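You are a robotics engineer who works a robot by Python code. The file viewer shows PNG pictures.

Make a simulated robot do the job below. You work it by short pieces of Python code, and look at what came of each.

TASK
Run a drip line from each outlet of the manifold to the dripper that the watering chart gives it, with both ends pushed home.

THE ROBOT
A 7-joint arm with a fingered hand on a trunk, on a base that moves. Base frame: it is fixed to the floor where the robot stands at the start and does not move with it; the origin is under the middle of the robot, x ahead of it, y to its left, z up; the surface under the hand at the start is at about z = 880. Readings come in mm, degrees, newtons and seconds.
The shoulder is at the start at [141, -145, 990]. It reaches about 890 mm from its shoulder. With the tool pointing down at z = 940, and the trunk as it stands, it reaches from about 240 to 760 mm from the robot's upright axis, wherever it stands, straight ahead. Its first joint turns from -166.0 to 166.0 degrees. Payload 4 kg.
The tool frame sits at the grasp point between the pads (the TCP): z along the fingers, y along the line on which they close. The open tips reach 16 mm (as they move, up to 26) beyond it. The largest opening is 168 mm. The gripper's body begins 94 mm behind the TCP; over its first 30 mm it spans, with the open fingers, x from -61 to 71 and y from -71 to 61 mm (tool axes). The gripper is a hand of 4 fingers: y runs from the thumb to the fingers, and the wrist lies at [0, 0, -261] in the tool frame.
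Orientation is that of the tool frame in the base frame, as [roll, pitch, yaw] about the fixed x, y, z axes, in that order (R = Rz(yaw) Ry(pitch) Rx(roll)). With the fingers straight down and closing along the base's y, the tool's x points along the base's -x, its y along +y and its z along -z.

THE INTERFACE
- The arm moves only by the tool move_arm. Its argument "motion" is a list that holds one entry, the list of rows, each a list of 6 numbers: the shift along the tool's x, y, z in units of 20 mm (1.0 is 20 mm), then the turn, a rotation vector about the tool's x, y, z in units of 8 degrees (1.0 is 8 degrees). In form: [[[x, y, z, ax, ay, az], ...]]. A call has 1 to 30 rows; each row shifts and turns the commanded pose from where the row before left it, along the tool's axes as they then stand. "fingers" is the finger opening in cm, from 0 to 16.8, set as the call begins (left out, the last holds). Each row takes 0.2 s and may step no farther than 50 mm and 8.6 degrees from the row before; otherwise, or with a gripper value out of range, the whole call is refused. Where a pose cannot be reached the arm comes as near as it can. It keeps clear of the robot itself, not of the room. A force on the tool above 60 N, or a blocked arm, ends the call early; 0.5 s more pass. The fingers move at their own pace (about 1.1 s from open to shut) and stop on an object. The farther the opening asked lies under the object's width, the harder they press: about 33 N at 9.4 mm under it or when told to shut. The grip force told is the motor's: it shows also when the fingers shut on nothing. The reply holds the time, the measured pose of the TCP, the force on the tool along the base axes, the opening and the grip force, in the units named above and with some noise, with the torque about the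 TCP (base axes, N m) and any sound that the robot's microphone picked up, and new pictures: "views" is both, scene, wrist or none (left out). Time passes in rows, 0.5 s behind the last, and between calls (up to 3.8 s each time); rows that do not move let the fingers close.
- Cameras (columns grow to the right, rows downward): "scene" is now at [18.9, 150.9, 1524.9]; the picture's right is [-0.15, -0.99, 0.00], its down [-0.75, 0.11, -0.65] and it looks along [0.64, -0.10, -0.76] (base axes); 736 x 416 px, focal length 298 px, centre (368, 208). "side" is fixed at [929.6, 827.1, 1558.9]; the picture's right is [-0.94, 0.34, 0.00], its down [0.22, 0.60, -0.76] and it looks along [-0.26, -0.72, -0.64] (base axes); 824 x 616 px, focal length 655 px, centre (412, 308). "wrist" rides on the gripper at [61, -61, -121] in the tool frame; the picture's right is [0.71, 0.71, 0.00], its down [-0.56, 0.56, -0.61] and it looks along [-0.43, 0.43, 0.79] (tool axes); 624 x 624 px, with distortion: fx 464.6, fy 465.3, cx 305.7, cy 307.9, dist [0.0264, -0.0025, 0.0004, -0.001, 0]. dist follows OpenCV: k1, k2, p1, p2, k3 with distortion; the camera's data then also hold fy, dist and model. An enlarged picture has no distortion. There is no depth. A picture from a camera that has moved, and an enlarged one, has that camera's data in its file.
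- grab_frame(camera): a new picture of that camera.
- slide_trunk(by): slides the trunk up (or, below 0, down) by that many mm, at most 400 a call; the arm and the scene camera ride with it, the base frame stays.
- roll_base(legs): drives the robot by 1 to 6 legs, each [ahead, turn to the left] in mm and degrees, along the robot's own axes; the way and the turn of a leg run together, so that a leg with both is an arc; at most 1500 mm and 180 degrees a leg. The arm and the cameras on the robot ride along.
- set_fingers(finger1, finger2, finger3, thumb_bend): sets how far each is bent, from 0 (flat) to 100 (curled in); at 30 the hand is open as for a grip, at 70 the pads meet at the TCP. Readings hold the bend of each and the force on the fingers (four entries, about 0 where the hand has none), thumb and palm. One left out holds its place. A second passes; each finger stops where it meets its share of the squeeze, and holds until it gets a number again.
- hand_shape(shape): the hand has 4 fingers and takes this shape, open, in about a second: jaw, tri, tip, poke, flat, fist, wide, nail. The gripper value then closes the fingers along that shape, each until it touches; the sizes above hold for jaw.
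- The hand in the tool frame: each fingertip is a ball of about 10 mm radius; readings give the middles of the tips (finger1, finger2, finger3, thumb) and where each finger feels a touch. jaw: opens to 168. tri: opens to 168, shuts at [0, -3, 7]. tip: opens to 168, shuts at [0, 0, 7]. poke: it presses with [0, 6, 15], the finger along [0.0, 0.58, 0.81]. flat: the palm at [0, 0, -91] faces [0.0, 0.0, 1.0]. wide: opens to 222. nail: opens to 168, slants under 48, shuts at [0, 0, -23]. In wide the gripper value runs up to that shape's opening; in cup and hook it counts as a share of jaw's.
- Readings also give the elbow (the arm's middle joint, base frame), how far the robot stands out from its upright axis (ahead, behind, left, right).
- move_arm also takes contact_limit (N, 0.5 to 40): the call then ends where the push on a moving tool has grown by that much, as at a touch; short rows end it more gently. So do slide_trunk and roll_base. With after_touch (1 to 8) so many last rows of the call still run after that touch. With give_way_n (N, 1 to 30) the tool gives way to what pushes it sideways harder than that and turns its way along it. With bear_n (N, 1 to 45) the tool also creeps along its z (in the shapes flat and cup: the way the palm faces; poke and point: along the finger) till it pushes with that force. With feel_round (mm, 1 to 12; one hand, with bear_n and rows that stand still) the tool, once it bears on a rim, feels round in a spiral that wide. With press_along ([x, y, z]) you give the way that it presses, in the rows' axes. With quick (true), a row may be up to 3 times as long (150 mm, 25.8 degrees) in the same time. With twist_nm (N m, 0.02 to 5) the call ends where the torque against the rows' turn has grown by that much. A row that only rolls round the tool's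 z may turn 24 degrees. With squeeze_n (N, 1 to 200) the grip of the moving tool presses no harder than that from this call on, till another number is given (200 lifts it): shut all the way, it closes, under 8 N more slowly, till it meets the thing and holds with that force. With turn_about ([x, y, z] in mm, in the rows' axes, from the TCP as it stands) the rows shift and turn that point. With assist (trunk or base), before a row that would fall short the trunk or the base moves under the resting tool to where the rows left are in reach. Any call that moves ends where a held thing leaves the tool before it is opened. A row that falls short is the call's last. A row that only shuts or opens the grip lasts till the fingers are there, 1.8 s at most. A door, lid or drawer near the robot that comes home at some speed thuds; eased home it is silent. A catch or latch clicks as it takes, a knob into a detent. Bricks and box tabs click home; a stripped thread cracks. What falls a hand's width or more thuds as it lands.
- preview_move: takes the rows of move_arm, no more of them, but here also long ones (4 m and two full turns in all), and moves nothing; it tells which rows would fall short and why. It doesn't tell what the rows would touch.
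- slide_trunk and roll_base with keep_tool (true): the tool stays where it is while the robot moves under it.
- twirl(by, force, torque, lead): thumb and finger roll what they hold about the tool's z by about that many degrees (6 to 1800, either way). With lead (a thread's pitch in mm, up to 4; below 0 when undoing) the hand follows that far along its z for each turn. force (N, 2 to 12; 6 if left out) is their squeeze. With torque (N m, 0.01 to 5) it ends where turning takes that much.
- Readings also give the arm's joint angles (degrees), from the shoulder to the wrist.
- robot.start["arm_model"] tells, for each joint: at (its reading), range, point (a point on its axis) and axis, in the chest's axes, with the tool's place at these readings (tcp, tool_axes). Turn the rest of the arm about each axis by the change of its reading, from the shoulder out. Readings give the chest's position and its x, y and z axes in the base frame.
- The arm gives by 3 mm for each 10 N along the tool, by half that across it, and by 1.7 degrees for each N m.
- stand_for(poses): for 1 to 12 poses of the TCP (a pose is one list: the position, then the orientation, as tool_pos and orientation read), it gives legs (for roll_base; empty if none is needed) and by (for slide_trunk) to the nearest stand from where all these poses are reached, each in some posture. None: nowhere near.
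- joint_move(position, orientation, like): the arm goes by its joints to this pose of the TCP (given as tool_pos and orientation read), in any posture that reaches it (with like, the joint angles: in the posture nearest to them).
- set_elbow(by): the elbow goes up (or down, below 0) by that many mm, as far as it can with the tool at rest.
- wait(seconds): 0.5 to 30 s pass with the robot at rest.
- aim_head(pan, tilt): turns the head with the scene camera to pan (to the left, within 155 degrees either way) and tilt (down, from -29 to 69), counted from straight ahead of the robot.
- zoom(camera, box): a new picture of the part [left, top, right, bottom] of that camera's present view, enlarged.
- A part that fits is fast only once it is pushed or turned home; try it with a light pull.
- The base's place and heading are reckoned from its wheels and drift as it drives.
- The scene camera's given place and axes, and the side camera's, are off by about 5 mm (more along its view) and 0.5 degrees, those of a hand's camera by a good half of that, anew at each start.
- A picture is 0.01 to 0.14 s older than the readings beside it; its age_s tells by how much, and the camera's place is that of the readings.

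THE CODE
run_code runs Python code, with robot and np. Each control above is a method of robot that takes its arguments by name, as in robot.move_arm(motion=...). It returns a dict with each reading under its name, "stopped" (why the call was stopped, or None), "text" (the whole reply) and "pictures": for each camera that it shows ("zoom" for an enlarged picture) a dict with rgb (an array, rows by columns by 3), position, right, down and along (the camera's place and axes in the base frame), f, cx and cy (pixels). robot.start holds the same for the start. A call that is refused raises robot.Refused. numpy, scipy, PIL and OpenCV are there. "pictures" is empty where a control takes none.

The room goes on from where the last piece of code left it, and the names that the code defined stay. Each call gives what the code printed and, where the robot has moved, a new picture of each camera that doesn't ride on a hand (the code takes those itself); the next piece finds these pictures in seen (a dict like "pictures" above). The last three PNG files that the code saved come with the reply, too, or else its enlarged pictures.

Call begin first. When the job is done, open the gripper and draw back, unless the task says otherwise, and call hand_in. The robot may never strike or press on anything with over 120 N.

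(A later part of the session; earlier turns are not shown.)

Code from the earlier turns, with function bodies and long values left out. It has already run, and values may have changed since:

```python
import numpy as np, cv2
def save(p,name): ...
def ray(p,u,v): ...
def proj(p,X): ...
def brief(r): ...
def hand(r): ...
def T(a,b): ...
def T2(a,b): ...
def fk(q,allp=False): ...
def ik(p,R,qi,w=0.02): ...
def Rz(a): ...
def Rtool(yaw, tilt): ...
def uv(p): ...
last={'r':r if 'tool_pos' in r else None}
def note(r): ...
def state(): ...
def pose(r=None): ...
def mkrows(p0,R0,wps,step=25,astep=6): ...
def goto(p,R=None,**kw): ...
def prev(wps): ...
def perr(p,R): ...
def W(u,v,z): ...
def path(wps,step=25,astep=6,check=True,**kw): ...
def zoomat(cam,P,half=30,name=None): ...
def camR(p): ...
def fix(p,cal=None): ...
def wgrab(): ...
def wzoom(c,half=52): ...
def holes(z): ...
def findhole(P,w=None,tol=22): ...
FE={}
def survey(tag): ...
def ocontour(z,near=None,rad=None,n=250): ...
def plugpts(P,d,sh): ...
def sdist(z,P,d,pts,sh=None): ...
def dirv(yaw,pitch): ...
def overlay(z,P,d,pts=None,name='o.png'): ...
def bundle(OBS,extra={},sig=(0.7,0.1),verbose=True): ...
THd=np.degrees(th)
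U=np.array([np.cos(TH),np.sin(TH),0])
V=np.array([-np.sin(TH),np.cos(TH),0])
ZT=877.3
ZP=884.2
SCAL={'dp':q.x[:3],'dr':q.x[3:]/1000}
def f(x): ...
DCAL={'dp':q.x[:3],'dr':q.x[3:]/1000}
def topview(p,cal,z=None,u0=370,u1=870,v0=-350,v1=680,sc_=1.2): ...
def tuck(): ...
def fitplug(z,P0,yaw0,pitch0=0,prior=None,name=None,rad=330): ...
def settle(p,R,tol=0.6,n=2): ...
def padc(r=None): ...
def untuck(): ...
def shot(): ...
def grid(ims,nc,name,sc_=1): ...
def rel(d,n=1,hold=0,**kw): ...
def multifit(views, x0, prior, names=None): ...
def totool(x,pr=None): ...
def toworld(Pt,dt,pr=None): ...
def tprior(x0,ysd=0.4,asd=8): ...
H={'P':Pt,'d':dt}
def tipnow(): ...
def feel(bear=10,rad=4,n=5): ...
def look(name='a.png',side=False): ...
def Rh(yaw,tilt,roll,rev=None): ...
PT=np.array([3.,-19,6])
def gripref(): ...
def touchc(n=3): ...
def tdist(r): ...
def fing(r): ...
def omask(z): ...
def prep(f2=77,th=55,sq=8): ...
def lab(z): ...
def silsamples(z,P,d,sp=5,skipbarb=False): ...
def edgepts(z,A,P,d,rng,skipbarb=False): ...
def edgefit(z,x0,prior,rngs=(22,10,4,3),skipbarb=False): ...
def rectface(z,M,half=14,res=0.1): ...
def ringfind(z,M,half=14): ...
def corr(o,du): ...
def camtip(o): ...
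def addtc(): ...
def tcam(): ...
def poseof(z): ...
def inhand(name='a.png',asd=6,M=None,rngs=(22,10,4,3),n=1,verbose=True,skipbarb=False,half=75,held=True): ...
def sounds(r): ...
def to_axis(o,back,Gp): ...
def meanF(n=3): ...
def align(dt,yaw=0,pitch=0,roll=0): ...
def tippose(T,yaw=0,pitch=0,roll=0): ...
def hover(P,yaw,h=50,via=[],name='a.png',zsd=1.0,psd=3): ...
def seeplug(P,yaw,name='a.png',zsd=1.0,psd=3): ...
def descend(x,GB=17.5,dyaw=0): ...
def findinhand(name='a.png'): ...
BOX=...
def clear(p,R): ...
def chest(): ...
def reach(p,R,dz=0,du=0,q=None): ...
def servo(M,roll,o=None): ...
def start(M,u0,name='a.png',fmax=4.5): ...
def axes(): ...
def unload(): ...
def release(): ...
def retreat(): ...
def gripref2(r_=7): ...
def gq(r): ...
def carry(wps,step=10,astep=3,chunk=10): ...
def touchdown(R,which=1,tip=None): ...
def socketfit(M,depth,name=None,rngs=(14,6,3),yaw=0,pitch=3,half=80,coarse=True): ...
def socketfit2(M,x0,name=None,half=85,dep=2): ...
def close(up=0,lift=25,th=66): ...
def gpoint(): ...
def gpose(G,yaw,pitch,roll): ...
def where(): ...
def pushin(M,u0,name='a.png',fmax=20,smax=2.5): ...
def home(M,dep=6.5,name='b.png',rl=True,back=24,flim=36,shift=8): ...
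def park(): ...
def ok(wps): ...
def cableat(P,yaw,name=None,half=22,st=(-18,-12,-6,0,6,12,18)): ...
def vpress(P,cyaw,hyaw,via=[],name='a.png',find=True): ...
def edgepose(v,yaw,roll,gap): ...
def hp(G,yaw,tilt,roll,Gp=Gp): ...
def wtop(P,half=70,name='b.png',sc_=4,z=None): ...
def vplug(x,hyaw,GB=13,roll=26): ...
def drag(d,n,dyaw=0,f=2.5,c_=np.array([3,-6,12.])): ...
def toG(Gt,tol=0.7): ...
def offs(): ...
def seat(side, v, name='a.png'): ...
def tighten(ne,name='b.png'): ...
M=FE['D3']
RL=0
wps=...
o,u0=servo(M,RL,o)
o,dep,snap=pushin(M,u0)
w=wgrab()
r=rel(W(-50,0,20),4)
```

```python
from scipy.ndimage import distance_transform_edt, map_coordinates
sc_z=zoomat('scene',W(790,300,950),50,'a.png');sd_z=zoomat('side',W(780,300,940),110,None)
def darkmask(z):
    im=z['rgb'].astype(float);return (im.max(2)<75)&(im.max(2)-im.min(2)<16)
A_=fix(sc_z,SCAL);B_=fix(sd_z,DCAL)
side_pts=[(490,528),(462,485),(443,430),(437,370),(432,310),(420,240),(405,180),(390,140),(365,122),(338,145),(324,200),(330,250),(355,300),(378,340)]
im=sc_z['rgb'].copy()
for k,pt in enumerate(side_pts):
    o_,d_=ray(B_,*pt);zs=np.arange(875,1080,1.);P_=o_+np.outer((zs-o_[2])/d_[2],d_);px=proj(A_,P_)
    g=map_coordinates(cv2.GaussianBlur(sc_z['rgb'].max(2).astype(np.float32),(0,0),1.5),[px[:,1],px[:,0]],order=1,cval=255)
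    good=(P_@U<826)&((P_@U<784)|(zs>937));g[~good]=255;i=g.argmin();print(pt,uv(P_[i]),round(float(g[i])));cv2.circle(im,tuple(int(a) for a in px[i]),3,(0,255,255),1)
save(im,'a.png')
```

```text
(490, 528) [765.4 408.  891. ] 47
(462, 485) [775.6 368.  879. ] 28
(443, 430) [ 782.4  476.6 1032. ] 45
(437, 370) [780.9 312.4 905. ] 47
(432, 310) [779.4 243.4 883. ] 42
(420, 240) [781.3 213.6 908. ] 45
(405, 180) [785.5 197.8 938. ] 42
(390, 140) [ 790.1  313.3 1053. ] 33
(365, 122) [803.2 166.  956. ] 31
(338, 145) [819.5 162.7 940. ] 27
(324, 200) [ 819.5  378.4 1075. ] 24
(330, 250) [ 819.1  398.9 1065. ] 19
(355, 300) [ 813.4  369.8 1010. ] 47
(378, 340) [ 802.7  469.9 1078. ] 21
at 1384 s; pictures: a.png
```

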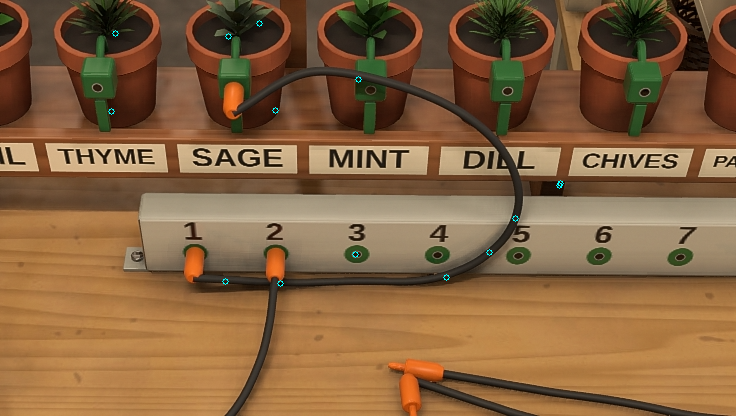

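```python
via=[(W(600,-100,1100),Rtool(THd,15))]
sv=BOX.pop('table')
for yw in (-65,-78,-90):
    for u_ in (440,520,590,650,690):
        row=[]
        for v_ in (100,0,-150,-280):
            p_,R_=hp(W(u_,v_,889),yw,23,26);t=ok(via+[(W(u_,v_,1020),Rh(yw/2,23,10)),(p_+[0,0,60],R_),(p_,R_)])
            row.append(('OK' if t=='OK' else 'no')+'/%d'%clear(p_,R_)[0])
        print(yw,u_,row)
BOX['table']=sv
for v_ in (300,100,-100,-250):
    p_,R_=hp(W(391,v_,885),-90,23,8);print('front edge',v_,ok(via+[(W(450,v_,1020),Rh(-45,23,10)),(p_+[0,0,60],R_),(p_,R_)])[:80])
for u_ in (450,550,650):
    p_,R_=hp(W(u_,-333,885),0,23,8);print('right edge',u_,ok(via+[(p_+[0,0,60],R_),(p_,R_)])[:80])
```

```text
-65 440 ['OK/241', 'OK/241', 'OK/241', 'OK/241']
-65 520 ['OK/165', 'OK/165', 'OK/165', 'OK/165']
-65 590 ['OK/96', 'OK/96', 'OK/96', 'OK/96']
-65 650 ['OK/39', 'OK/39', 'OK/39', 'OK/39']
-65 690 ['no/7', 'OK/7', 'OK/7', 'no/8']
-78 440 ['OK/217', 'OK/217', 'OK/217', 'OK/217']
-78 520 ['OK/141', 'OK/141', 'OK/141', 'OK/141']
-78 590 ['OK/77', 'OK/77', 'OK/77', 'OK/77']
-78 650 ['OK/26', 'OK/26', 'no/26', 'no/28']
-78 690 ['no/-4', 'no/-4', 'no/-4', 'no/-4']
-90 440 ['OK/196', 'OK/196', 'OK/196', 'OK/196']
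-90 520 ['OK/120', 'OK/120', 'OK/120', 'OK/120']
-90 590 ['OK/58', 'OK/58', 'OK/58', 'no/58']
-90 650 ['OK/14', 'no/14', 'no/14', 'no/14']
-90 690 ['OK/-25', 'no/-25', 'no/-25', 'no/-25']
front edge 300 OK
front edge 100 OK
front edge -100 OK
front edge -250 OK
right edge 450 OK
right edge 550 OK
right edge 650 OK
at 1384 s; pictures: scene, side
```

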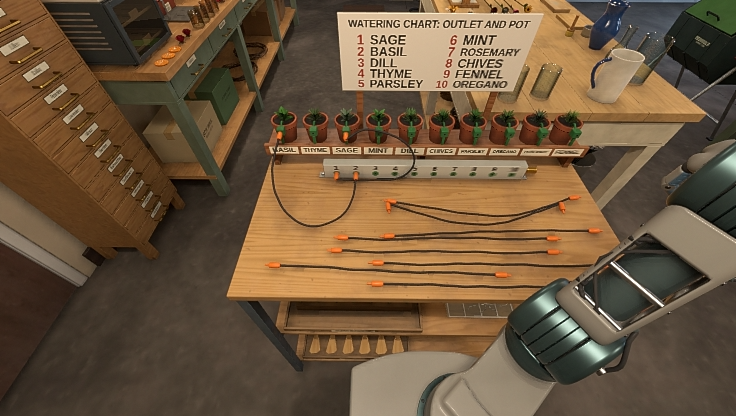

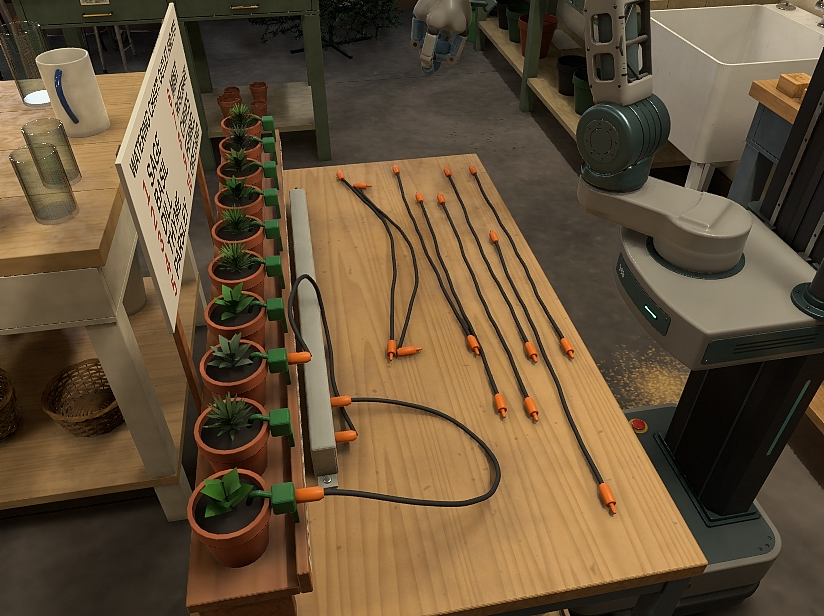

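```python
prep(77,56,8)
P=vpress(W(641,-5,ZT+3),88,82,via=[(W(600,-100,1100),Rtool(THd,15))],name=None)
r=drag(W(62,0,0),12,0,f=2.5);rel([0,0,35],3)
P=vpress(W(655,215,ZT+3),68,72,name='b.png')
r=drag(W(-28,-50,0),11,6,f=2.5);rel([0,0,35],3);prep(78,56,8)
park();z=look('a.png')
```

```text
cable [640.1  -5.  880.3] 82.7 7 [-0.1  0.2  0.  -0.2 -0.1  0.2 -0. ]
STOP stopped in row 8: the force on the tool changed by as much as was asked; the commanded pos
vpress [ 0.2 -0.5  3.4]
b 76.0 69.0 tips [-2.2, -3.5] [-14.9, 8.1] ff 0.0 0.0 touch [None, None] None F [0.4 0.5 2.1]
None
b 76.0 69.0 tips [-2.2, -3.5] [-14.9, 8.1] ff 0.1 0.1 touch [None, None] None F [-1.   0.   2.1]
[689.8  -2.4 892. ] [90.0, -75.5, 36.8, 101.4, -23.4, 10.7, -169.3]
cable [654.8 215.1 880.3] 68.5 7 [-0.3 -0.1  0.1  0.3  0.3 -0.  -0.3]
STOP stopped in row 6: the force on the tool changed by as much as was asked; the commanded pos
vpress [ 0.  -1.5  4.6]
b 76.0 69.0 tips [-2.0, -2.6] [-14.7, 8.1] ff 0.1 0.0 touch [None, None] None F [-0.2  0.5  2. ]
None
b 76.0 69.0 tips [-2.0, -2.6] [-14.7, 8.1] ff 0.0 0.0 touch [None, None] None F [2.  0.8 2.5]
[613.9 168.2 894. ] [83.7, -104.1, 22.6, 125.9, -0.4, -5.9, -140.6]
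at 1422 s; pictures: scene, side, b.png, a.png
```

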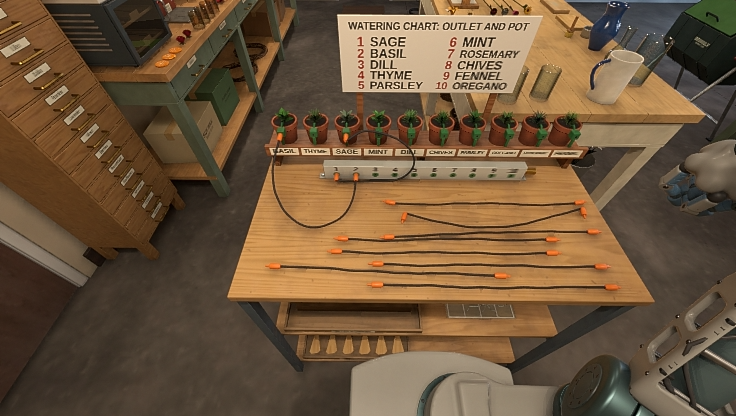

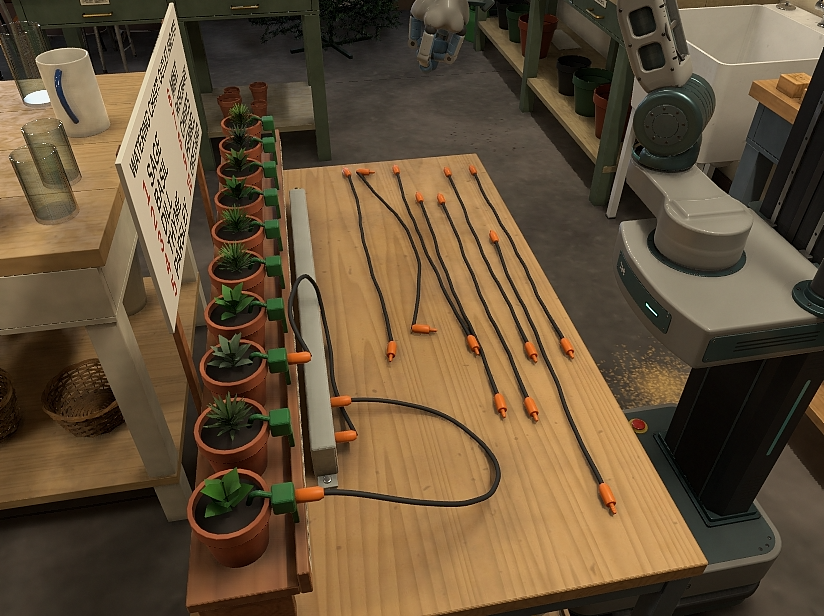

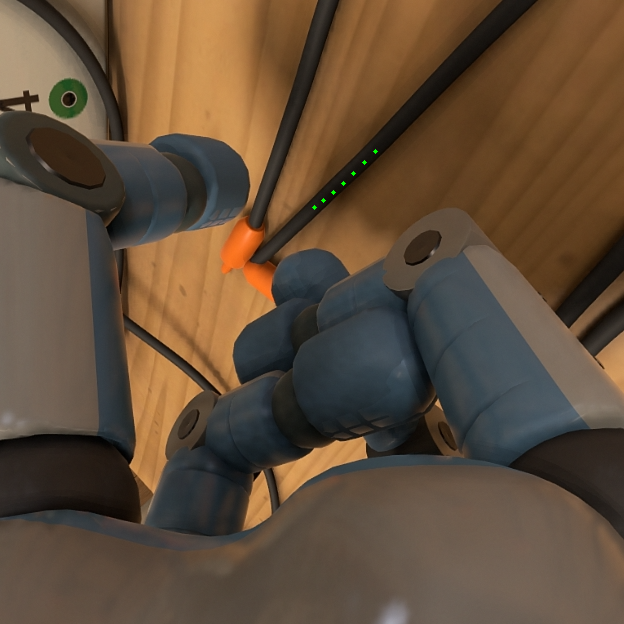

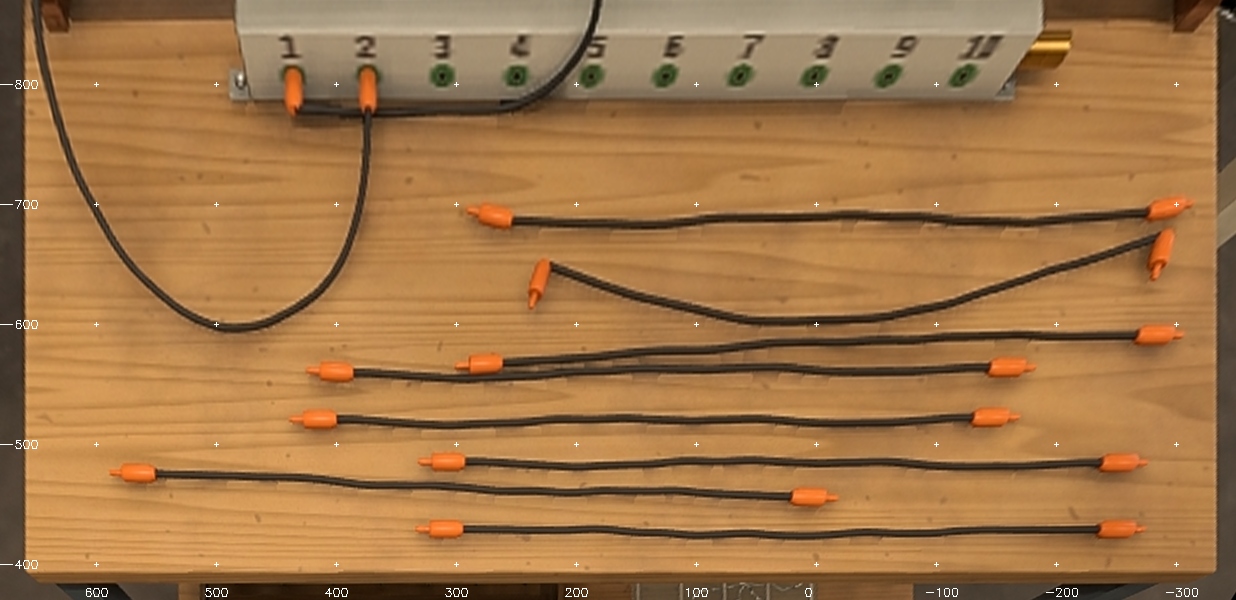

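```python
def sweep(T,th0,th1,hyaw=0,roll=-6,via=[],along=20,lat=18.5,lead=14,dT=None):
    # thumb tip pushes the plug about its tail T from heading th0 to th1
    sg=np.sign(th1-th0);R=Rh(hyaw,20,roll)
    note(robot.set_fingers(thumb_bend=50));r=state();tp=np.array(r['fingertips'][3]);tp[0]=0
    def C(th): 
        c=T+along*dirv(th,0)+lat*dirv(th-sg*90,0);c[2]=ZT+13;return c-R@tp
    path(via+[(C(th0-sg*lead)+[0,0,40],R),(C(th0-sg*lead)+[0,0,8],R)]);state();settle(C(th0-sg*lead)+[0,0,8],R,tol=1.5,n=1)
    r=rel([0,0,-14],12,contact_limit=2);r=rel([0,0,1.5],1,hold=1);dz=pose()[0][2]-C(th0)[2];print('sweep dz',round(dz,1),r['finger forces'])
    ths=np.linspace(th0-sg*lead,th1,int(abs(th1-th0)/9)+3)[1:]
    r=path([(C(t)+[0,0,dz]+(0 if dT is None else dT*(i+1)/len(ths)),R) for i,t in enumerate(ths)],contact_limit=6);rel([0,0,35],3)
ROLL=26
R_=Rh(0,20,0);path([(W(600,-100,1100),Rtool(THd,15)),(W(638,228,ZP+60)-R_@PT,R_)]);state()
x=seeplug(W(638,230,ZP),165,None)
T=x[:3]-27*dirv(x[3],0)
sweep(T,x[3],97)
prep(78,56,8);x=hover(T+13*V,92);wtop(W(650,230,0),name='b.png')
```

```text
plug [622.  232.3 885.3] [162.2  -0.4] q 0.96 185 188 j [62.7, -101.2, 23.3, 101.2, 15.8, 38.8, -63.4]
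STOP stopped in row 7: the force on the tool changed by as much as was asked; the commanded pos
sweep dz 4.2 [0.0, 0.0, 0.0, 0.0, 0.0, 0.0]
plug [642.2 253.5 884.3] [94.7  0.2] q 0.87 144 144 j [77.0, -96.1, 21.5, 115.8, -12.2, 10.2, -151.6]
at 1444 s; pictures: scene, side, a.png, b.png
```

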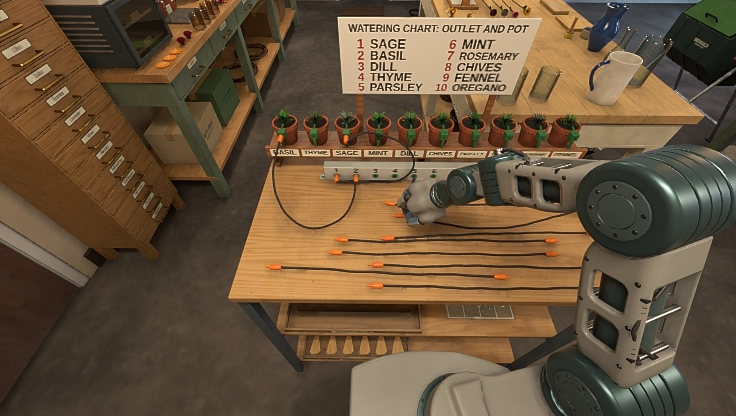

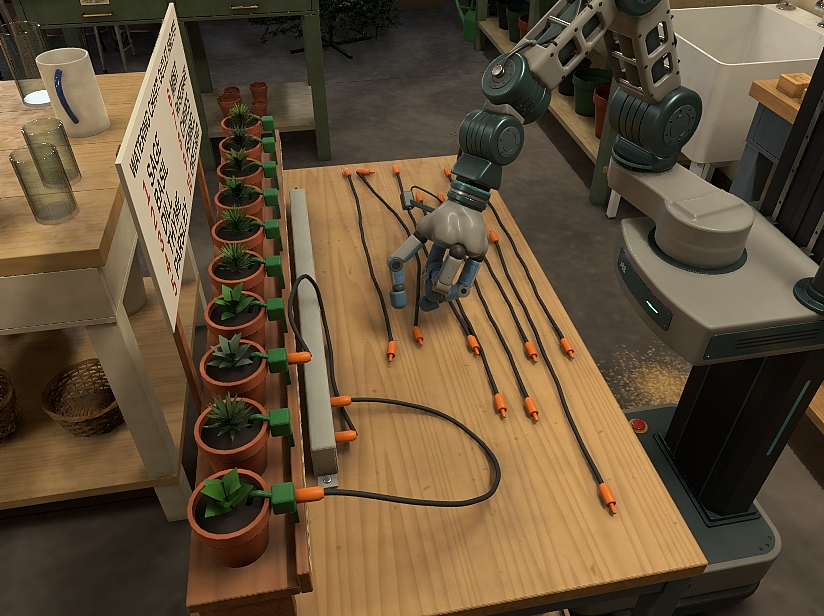

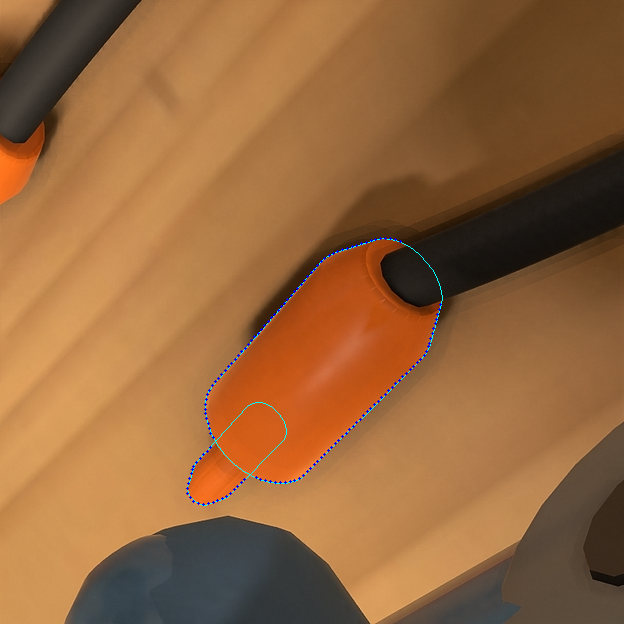

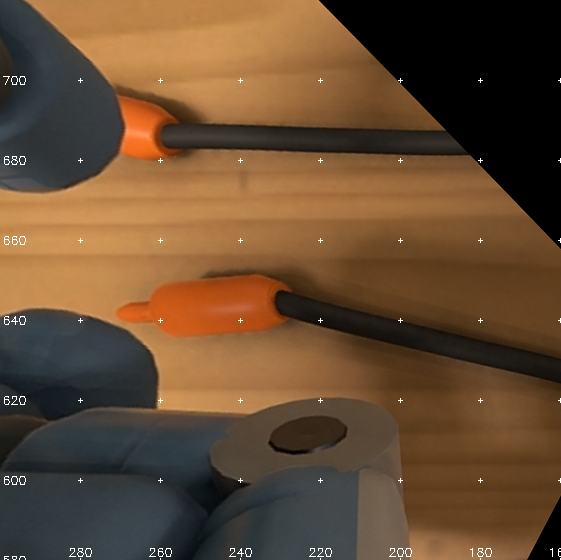

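```python
def cseat(C,cy,roll=24,name='a.png',dy=0):
    carry([gpose(C+[0,0,19],cy+dy,0,roll)],step=10,astep=4,chunk=20);state();o=inhand(None)
    try: C,cy2=cableat(C,cy,None,half=10,st=(-56,-50,-44,-38,-32,-26,-20))
    except Exception as e: print(e)
    toG(C+[0,0,15.5],tol=0.5);where()
    r=rel([0,0,-9],9,contact_limit=2.2);r=state();fing(r);where()
    r=rel([0,0,0],2,squeeze_n=2.5);d=pose()[1]@H['d'];l=np.cross([0,0,1.],d)
    for i in range(8):
        r=rel(np.array([0,0,-1.4])+0.25*l,1,hold=2)
        if i>=2:
            o=findinhand(None) if i==2 else inhand(None,verbose=False,rngs=(14,6,3))
            print('   ',gpoint()[0],offs(),o['nq'],o['x'][3:],'ff',r['finger forces'][1],r['finger forces'][4],uv(np.array(r['contact_force'])))
            if offs()<2.9: break
        if np.linalg.norm(r['contact_force'])>11: break
    where()
    if name: save(o['im'],name)
    return np.array([0,0,1.])
C,cy=cableat(W(685,205,ZT+3),90,None,half=12)
e=descend(x,GB=16.5,dyaw=-3);r=close(lift=0);rel(W(0,0,12),3)
o=findinhand(None);where()
ne=cseat(C,cy)
```

```text
cable [684.7 205.  880.3] 86.1 6 [ 0.9 -1.  -0.5  0.6 -0.2  0.2]
STOP stopped in row 14: the force on the tool changed by as much as was asked; the commanded po
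err [0.2 0.3 4.7] [0.0, 1.7, 0.0, 0.0, 0.1, 0.0]
b 78.0 56.0 tips [-4.6, -5.4] [-39.2, 7.2] ff 1.7 0.1 touch [[4.4, 1.2, -2.7], None] None F [0.6 0.3 1. ]
b 77.0 63.0 tips [-4.7, -4.8] [-29.1, 9.1] ff 2.3 7.5 touch [[1.3, -7.8, -0.6], [4.2, -27.5, 17.3]] 26.8 F [ 2.5 -1.3  4.6]
b 76.0 64.0 tips [-2.4, -3.4] [-25.7, 9.4] ff 5.3 5.5 touch [[0.0, -6.6, 2.8], [1.2, -18.8, 7.1]] 13.0 F [-0.5 -0.3  0.4]
gq [-4.2  6.2]
inhand tip [-24.5  -7.9  19.9] yaw,pitch [90.7  1.1] GB 16.8 G-c [1.8 0.5 4.5] n 92 91
  f2 [627.7 236.2 905.4] th [654.2 238.  904.4] G [642.1 240.6 897.7] [  0.  -11.7  10.7]
  c [686.2 232.2 897.2] ff 5.3 5.4 12.7 [-4.3  7.3] F [ 0.4 -0.2 -0.6]
inhand tip [-24.5  -7.9  19.8] yaw,pitch [86.1  0.3] GB 17.3 G-c [1.9 0.6 4.8] n 73 73
cable [683.4 205.1 880.3] 88.4 7 [-0.3 -0.  -0.   0.2  0.2  0.2 -0.5]
  f2 [669.1 201.8 903. ] th [695.7 201.4 901.8] G [683.8 205.  895.1] [  0.  -11.7  10.7]
STOP stopped in row 9: the force on the tool changed by as much as was asked; the commanded pos
b 76.0 64.0 tips [-2.4, -3.4] [-25.7, 9.4] ff 7.0 7.1 touch [[0.2, -7.3, 3.1], [-0.4, -19.0, 8.0]] 12.7 F [ 0.6 -0.4 -0.8]
  f2 [668.4 200.5 896.9] th [695.  200.1 895.7] G [683.1 203.6 889. ] [  0.  -11.7  10.7]
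inhand tip [-24.5  -7.6  20.1] yaw,pitch [86.3  0.5] GB 17.5 G-c [2.2 1.6 5.4] n 77 76
    [  0.  -11.4  11.1] 8.0 76 [86.3  0.5] ff 4.0 4.1 [1.2 0.9 2. ]
    [  0.  -11.4  11. ] 7.9 77 [86.   0.5] ff 4.2 4.1 [ 0.4 -0.8  4.7]
    [  0.  -11.4  10.9] 7.9 80 [86.   0.5] ff 4.5 4.1 [0.9 0.2 6.9]
    [  0.  -11.4  10.9] 8.1 78 [85.8  0.7] ff 4.8 4.1 [-0.4  0.2  7.7]
    [  0.  -11.7  10.7] 7.9 77 [86.   0.9] ff 4.1 4.2 [0.1 1.2 9.7]
    [  0.  -11.9  10.6] 8.1 77 [86.1  0.9] ff 4.0 4.4 [ 0.4  0.3 11.5]
  f2 [667.8 202.8 890. ] th [695.4 202.2 890. ] G [682.1 205.7 882.6] [  0.  -11.9  10.6]
at 1471 s; pictures: scene, side, a.png
```

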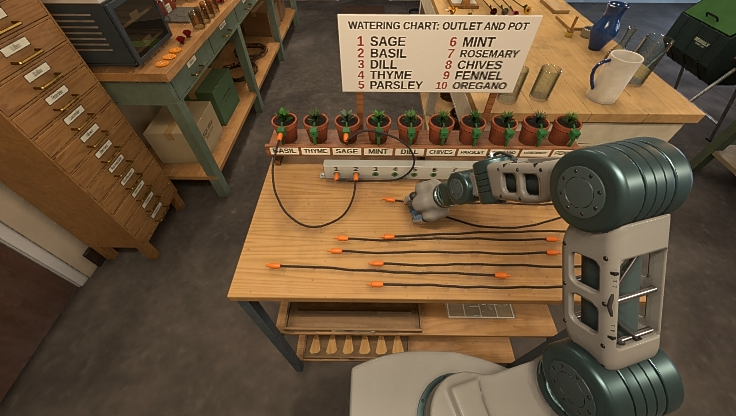

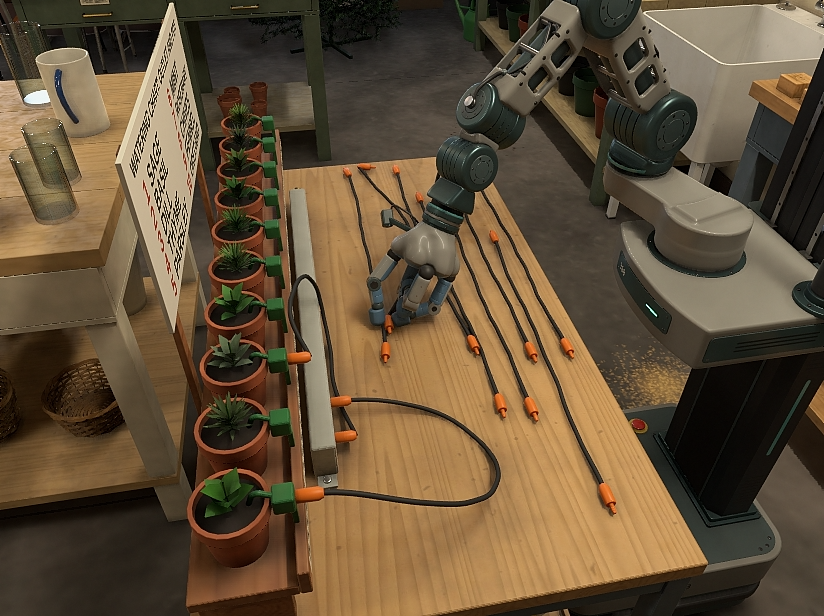

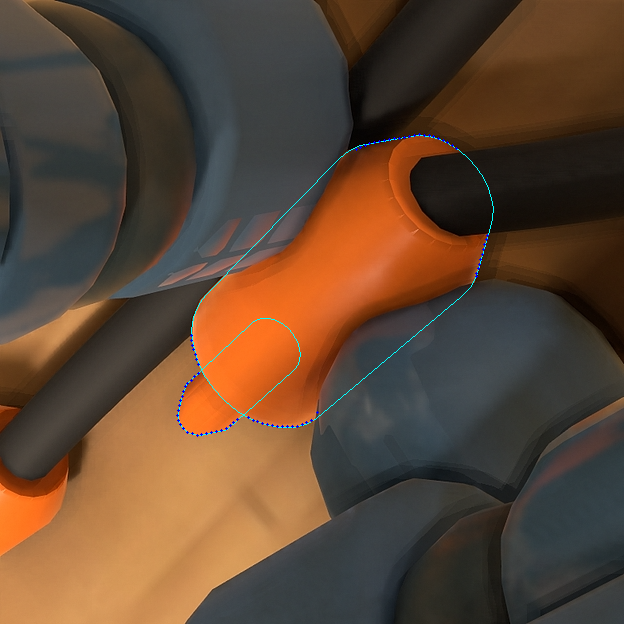

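```python
r=rel([0,0,1.5],1,hold=1,squeeze_n=200);r=note(robot.set_fingers(finger2=78));rel([0,0,0],1,squeeze_n=8)
r=note(robot.set_fingers(thumb_bend=66));fing(r)
r=rel([0,0,5],3,hold=2);fing(r);r=rel(W(-10,0,25),4,hold=1);fing(r);o=findinhand(None);where();print(offs())
base=[gpose(W(620,330,935),80,0,26),gpose(W(590,500,945),50,0,26)]
for u_,yw,rl in [(560,0,45),(560,10,45),(500,0,45),(600,0,45)]:
    print(u_,yw,rl,ok(base+[gpose(W(u_,640,920),yw+10,0,rl-5),gpose(W(u_,661,890),yw,0,rl),gpose(W(u_,663,878),yw,0,rl)]))
```

```text
b 77.0 64.0 tips [-3.4, -3.6] [-27.5, 9.5] ff 4.8 3.2 touch [[-0.4, -7.7, 2.1], [0.2, -18.6, 7.0]] 12.0 F [0.2 0.6 9.6]
b 76.0 64.0 tips [-3.2, -3.0] [-25.8, 8.6] ff 4.7 2.5 touch [[0.3, -6.8, 2.9], [0.2, -17.9, 8.3]] 12.3 F [1.3 0.1 2.5]
STOP stopped in row 5: the held thing left the tool; the commanded pose is now the measured one
b 76.0 66.0 tips [-2.2, -2.3] [-17.8, 6.6] ff 0.1 0.0 touch [None, None] None F [0.6 0.3 0.4]
Traceback (most recent call last):
  File "code154", line 4, in <module>
    r=rel([0,0,5],3,hold=2);fing(r);r=rel(W(-10,0,25),4,hold=1);fing(r);o=findinhand(None);where();print(offs())
                                                                          ~~~~~~~~~~^^^^^^
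  File "code63", line 44, in findinhand
    H['P'],H['d']=totool(x,poseof(fix(z)));return inhand(name,rngs=(14,6,3))
                                                  ~~~~~~^^^^^^^^^^^^^^^^^^^^
  File "code58", line 12, in inhand
    if tc is None and held: raise RuntimeError('not held')
                            ^^^^^^^^^^^^^^^^^^^^^^^^^^^^^^
RuntimeError: not held
at 1477 s; pictures: scene, side, 2575_zoom.png
```

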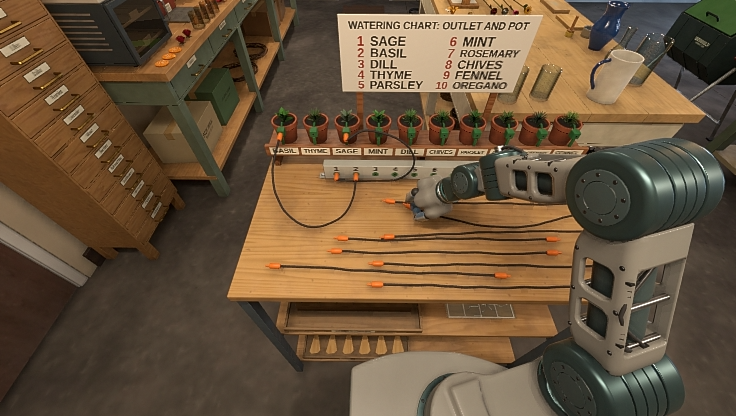

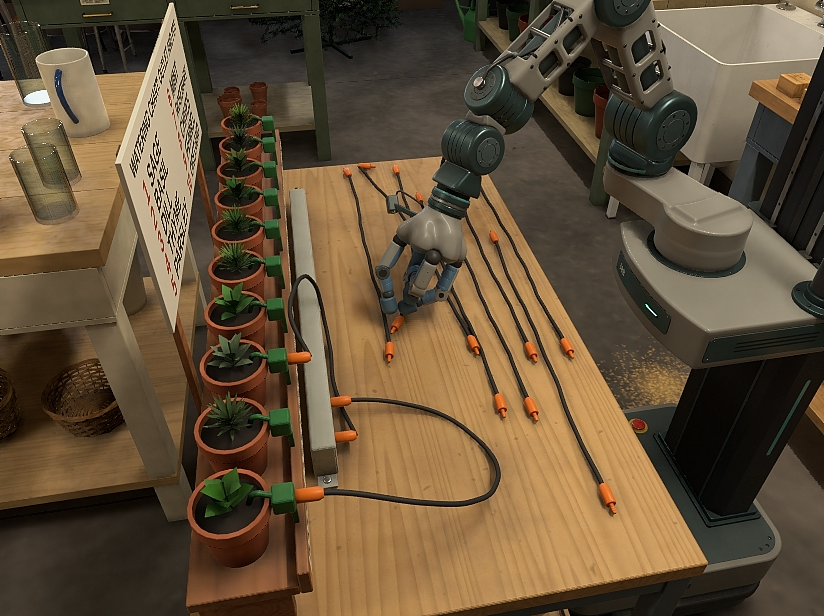

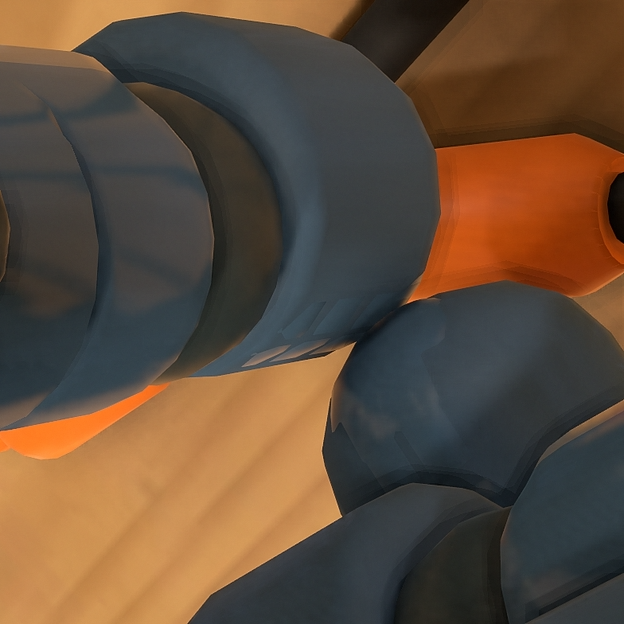

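```python
rel([0,0,20],2);prep(78,56,8)
x=hover(W(672,207,ZP),65);wtop(W(670,220,0),name='b.png')
```

```text
plug [674.8 219.1 883.8] [57.7  0.2] q 0.87 149 149 j [68.9, -100.4, 18.4, 118.4, 10.3, 10.1, -122.6]
at 1482 s; pictures: scene, side, a.png, b.png
```

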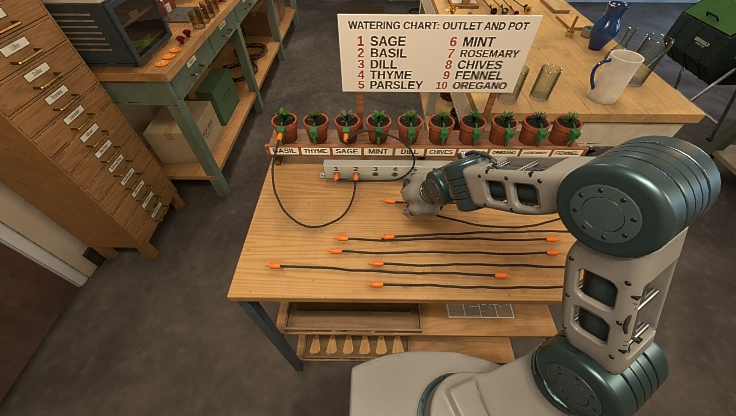

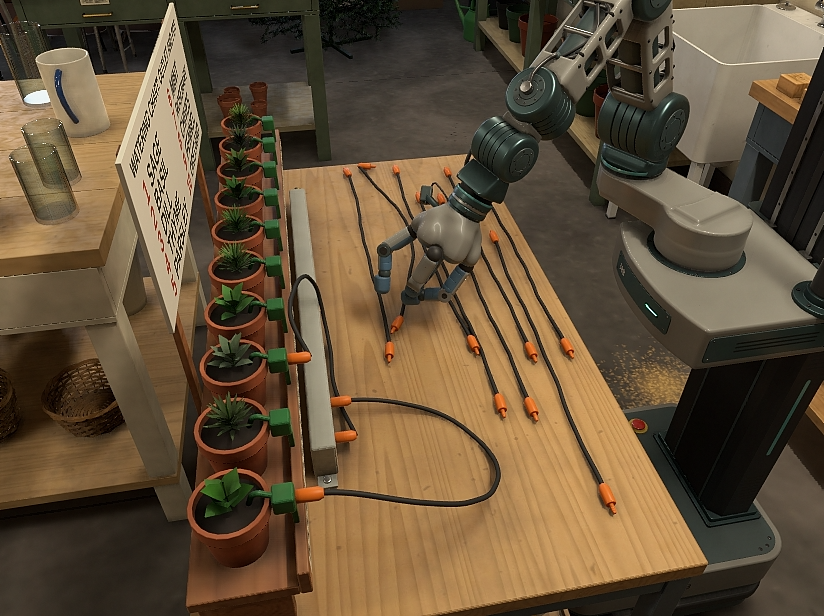

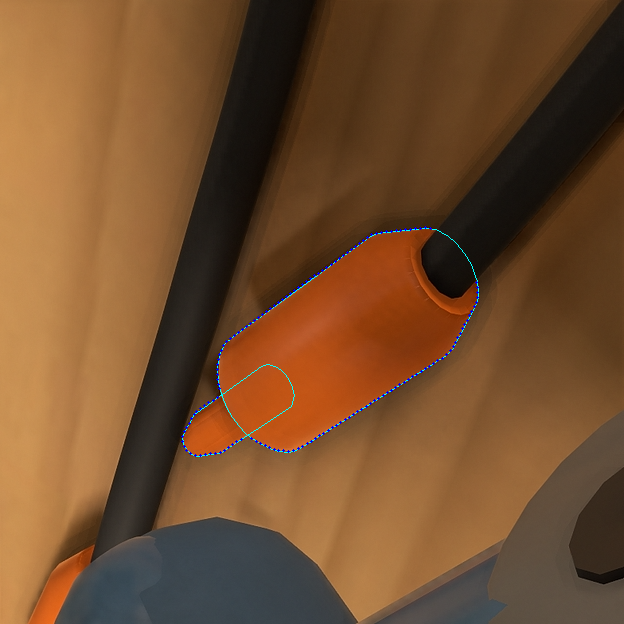

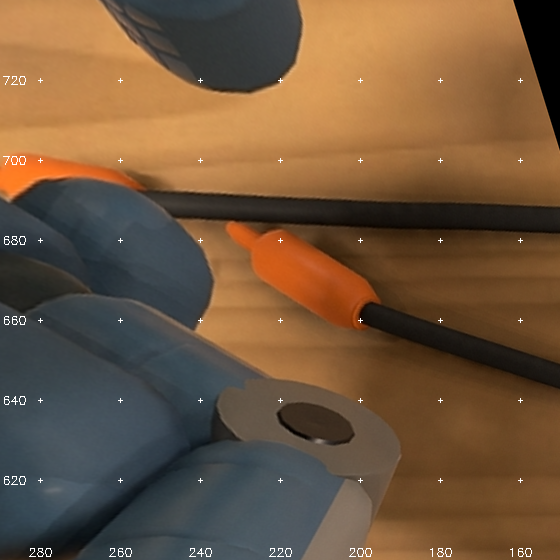

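```python
prep(77,56,8)
P=vpress(W(648,160,ZT+3),70,72,name=None)
r=drag(W(-25,6,0),6,0,f=2.5);rel([0,0,35],3);prep(78,56,8)
x=hover(W(645,213,ZP),65);wtop(W(650,220,0),name='b.png')
base=[hp(W(620,330,935),80,23,26),hp(W(590,500,945),50,23,26)]
for u_,yw,rl in [(560,0,45),(560,10,45),(500,0,45),(600,0,45)]:
    print(u_,yw,rl,ok(base+[hp(W(u_,640,920),yw+10,23,rl-5),hp(W(u_,661,890),yw,23,rl),hp(W(u_,663,878),yw,23,rl)]))
```

```text
cable [648.6 159.8 880.3] 71.2 7 [-0.3  0.1  0.2  0.1 -0.  -0.1 -0. ]
STOP stopped in row 8: the force on the tool changed by as much as was asked; the commanded pos
vpress [-0.5 -0.1  4.5]
b 76.0 69.0 tips [-1.7, -2.9] [-13.3, 8.9] ff 0.1 0.0 touch [None, None] None F [ 0.5 -0.2  2.6]
None
b 76.0 69.0 tips [-1.7, -2.9] [-14.9, 7.9] ff 0.0 0.0 touch [None, None] None F [ 0.1 -0.8  0.8]
[613.2 171.5 892.2] [75.7, -101.8, 19.3, 131.1, 6.1, -7.1, -130.9]
Traceback (most recent call last):
  File "code156", line 5, in <module>
    x=hover(W(645,213,ZP),65);wtop(W(650,220,0),name='b.png')
  File "code63", line 14, in hover
    return seeplug(P,yaw,name,zsd,psd)
  File "code63", line 18, in seeplug
    x,q_,n_=fitplug(z,P+10*dirv(yaw,0),yaw,prior=prior,rad=220)
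            ~~~~~~~^^^^^^^^^^^^^^^^^^^^^^^^^^^^^^^^^^^^^^^^^^^^
  File "code26", line 4, in fitplug
    if len(pts)<20: raise RuntimeError('no plug')
                    ^^^^^^^^^^^^^^^^^^^^^^^^^^^^^
RuntimeError: no plug
at 1499 s; pictures: scene, side, 2618_zoom.png
```

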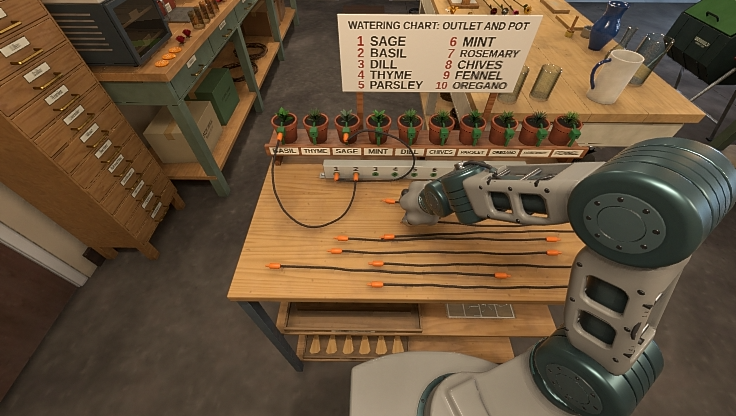

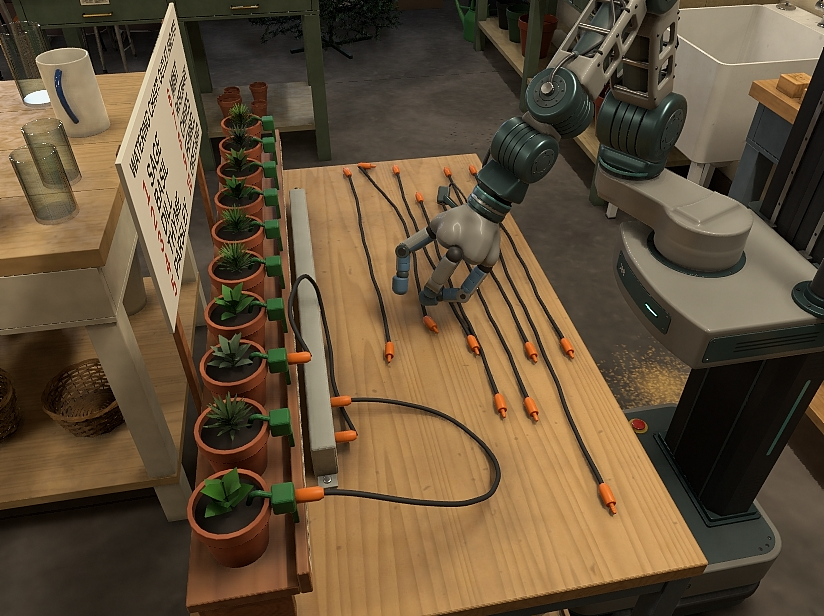

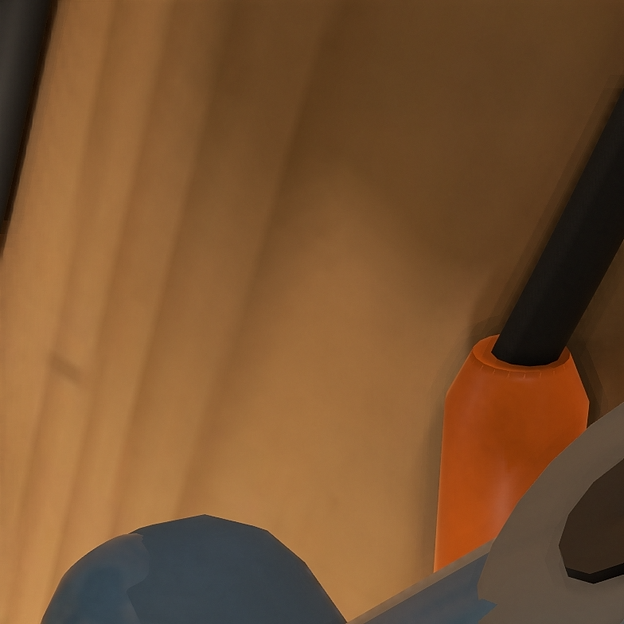

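```python
ROLL=25
x=hover(W(618,220,ZP),100);wtop(W(620,215,0),name='b.png')
base=[hp(W(620,330,935),80,23,26),hp(W(590,500,945),50,23,26)]
for u_,yw,rl in [(560,0,45),(560,10,45),(500,0,45),(600,0,45)]:
    print(u_,yw,rl,ok(base+[hp(W(u_,640,920),yw+10,23,rl-5),hp(W(u_,661,890),yw,23,rl),hp(W(u_,663,878),yw,23,rl)]))
```

```text
plug [615.  231.8 884.6] [107.2   0.4] q 0.87 156 156 j [73.8, -86.6, 15.9, 122.9, -20.0, 12.6, -162.3]
560 0 45 would fall short: row 9, 10, 11 (row 9: joint 5 at its end (1 is at the shoulder); short by 36.0 mm and 12.0 degrees; no clear posture reaches the last pose from here; it does with the tool turned by [27.0, -5.0, 12.0] degrees abo
560 10 45 would fall short: row 8, 9, 10 (row 8: joint 5 at its end (1 is at the shoulder); short by 21.0 mm and 5.0 degrees; no clear posture reaches the last pose from here; it does with the tool turned by [28.0, 0.0, 12.0] degrees about 
500 0 45 would fall short: row 9, 10, 11 (row 9: joint 5 at its end (1 is at the shoulder); short by 37.0 mm and 10.0 degrees; no clear posture reaches the last pose from here; it does with the tool turned by [28.0, 11.0, -5.0] degrees abo
600 0 45 would fall short: row 8, 9, 10, 11 (row 8: joint 5 at its end (1 is at the shoulder); short by 5.0 mm and 1.0 degrees; no clear posture reaches the last pose from here; with assist the robot looks for a place from which the rows a
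at 1501 s; pictures: scene, side, a.png, b.png
```

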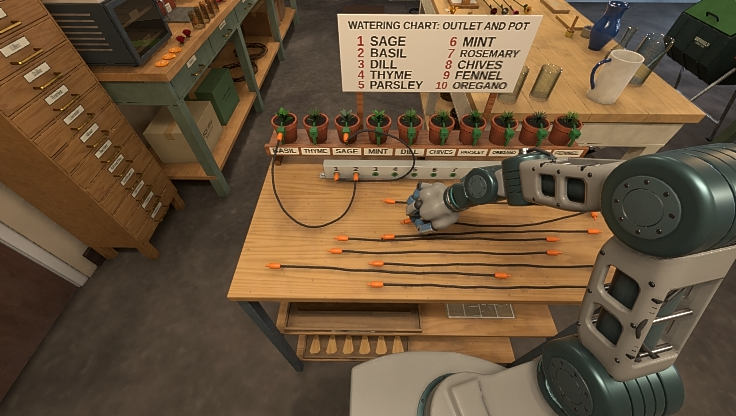

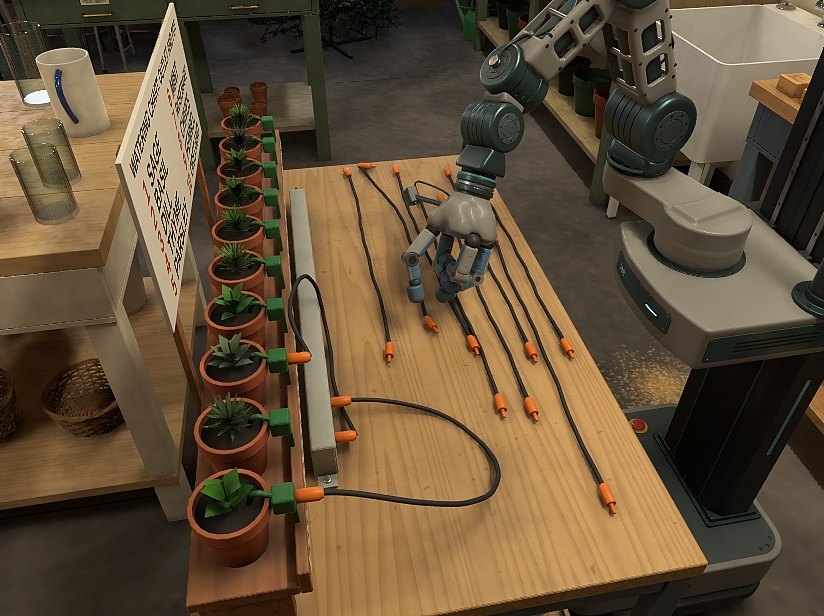

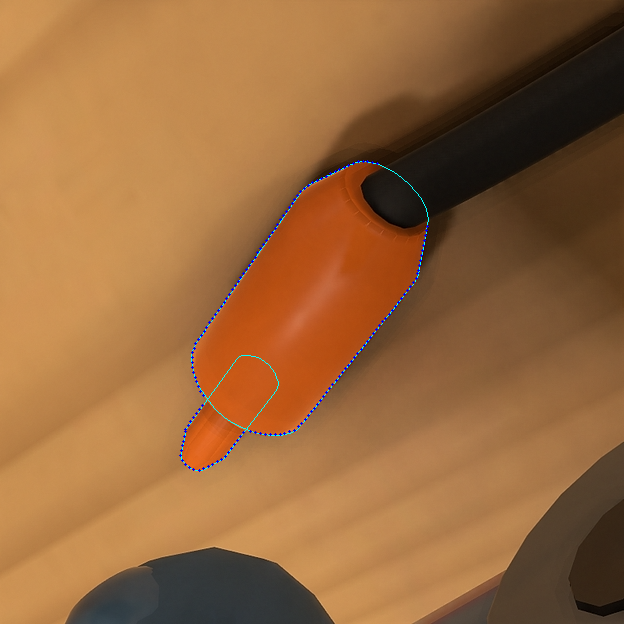

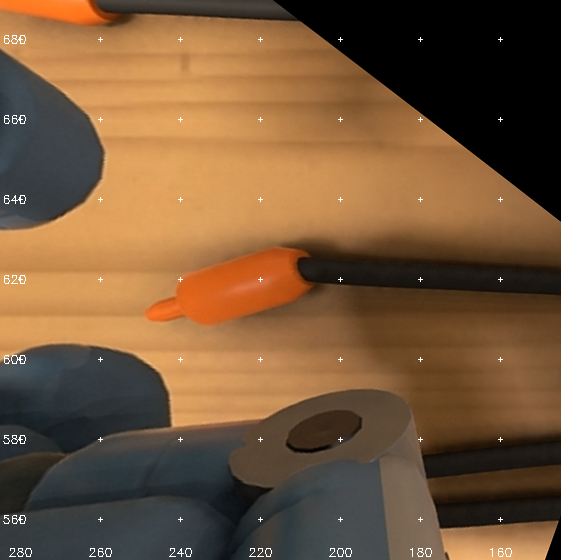

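```python
x=hover(W(693,266,ZP),85)
e=descend(x,GB=17,dyaw=0);r=close(lift=0);rel(W(0,0,20),4)
o=findinhand(None);where()
wps=[gpose(W(735,300,945),88,0,35),gpose(W(783,330,952),90,0,45)];print([clear(*w_) for w_ in wps])
carry(wps,chunk=15);ne=seat(1,330)
```

```text
plug [692.1 280.2 885. ] [79.5  0.2] q 0.86 151 151 j [63.3, -88.5, 22.9, 111.6, -5.5, 12.2, -142.0]
STOP stopped in row 13: the force on the tool changed by as much as was asked; the commanded po
err [-0.5  0.3  3.4] [0.0, 0.9, 0.1, 0.0, 0.1, 0.1]
b 78.0 56.0 tips [-5.5, -4.8] [-38.9, 6.8] ff 0.9 0.1 touch [[2.4, 2.9, -10.3], None] None F [-0.4  0.3  0.1]
b 77.0 63.0 tips [-4.1, -4.6] [-28.5, 9.1] ff 2.4 7.6 touch [[-0.9, -7.1, 0.3], [4.3, -27.8, 15.7]] 26.3 F [ 2.2 -1.   5.1]
b 77.0 64.0 tips [-3.1, -3.9] [-26.4, 9.3] ff 6.1 5.8 touch [[-1.0, -7.2, 3.2], [0.6, -18.9, 7.1]] 12.4 F [-0.3 -0.1 -0.4]
gq [-4.1  7.1]
inhand tip [-25.4  -9.2  20.5] yaw,pitch [75.9  1.1] GB 16.9 G-c [2.3 0.2 5.7] n 89 88
  f2 [672.5 266.9 915.5] th [698.8 262.6 913.5] G [687.1 267.8 906.8] [  0.  -12.   10.6]
[(57.6, (0, 46, -38), 'table'), (31.6, (40, 0, -39), 'manifold')]
  c [783.6 356.9 951.9] ff 5.9 5.5 12.2 [-4.3  8.8] F [-0.2  0.3 -0.6]
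inhand tip [-25.5 -10.2  20.1] yaw,pitch [89.8  4.5] GB 17.3 G-c [1.7 1.3 5. ] n 92 92
STOP stopped in row 10: the force on the tool changed by as much as was asked; the commanded po
b 77.0 64.0 tips [-3.1, -3.9] [-26.4, 9.3] ff 6.6 6.3 touch [[1.2, -6.6, 3.9], [-0.5, -19.8, 8.2]] 14.0 F [-0.9 -0.6  0.5]
  f2 [770.2 323.8 945.7] th [795.6 326.  953.6] G [786.7 328.6 941.5] [  0.  -11.3  11.8]
inhand tip [-25.6 -10.1  19.5] yaw,pitch [90.2  0.9] GB 18.1 G-c [2.  0.9 5.2] n 87 84
    [  0.  -12.7  10. ] 8.0 84 [90.2  0.9] ff 5.6 5.9 [-1.5  0.3  5.8]
    [  0.  -13.5   8.9] 7.0 90 [90.4  0.9] ff 5.3 6.3 [-1.9 -0.9  7.5]
    [  0.  -13.9   8.2] 6.4 89 [90.3  0.7] ff 6.8 6.4 [-3.  -1.9  7.2]
    [  0.  -14.7   7.2] 5.1 91 [90.6  0.7] ff 7.7 6.5 [-2.9 -1.7  8.8]
STOP stopped in row 3: the held thing left the tool; the commanded pose is now the measured one
    [  0.  -16.5   3. ] -0.1 94 [91.   0.4] ff 1.1 2.2 [0.5 0.2 1.3]
at 1531 s; pictures: scene, side, a.png
```

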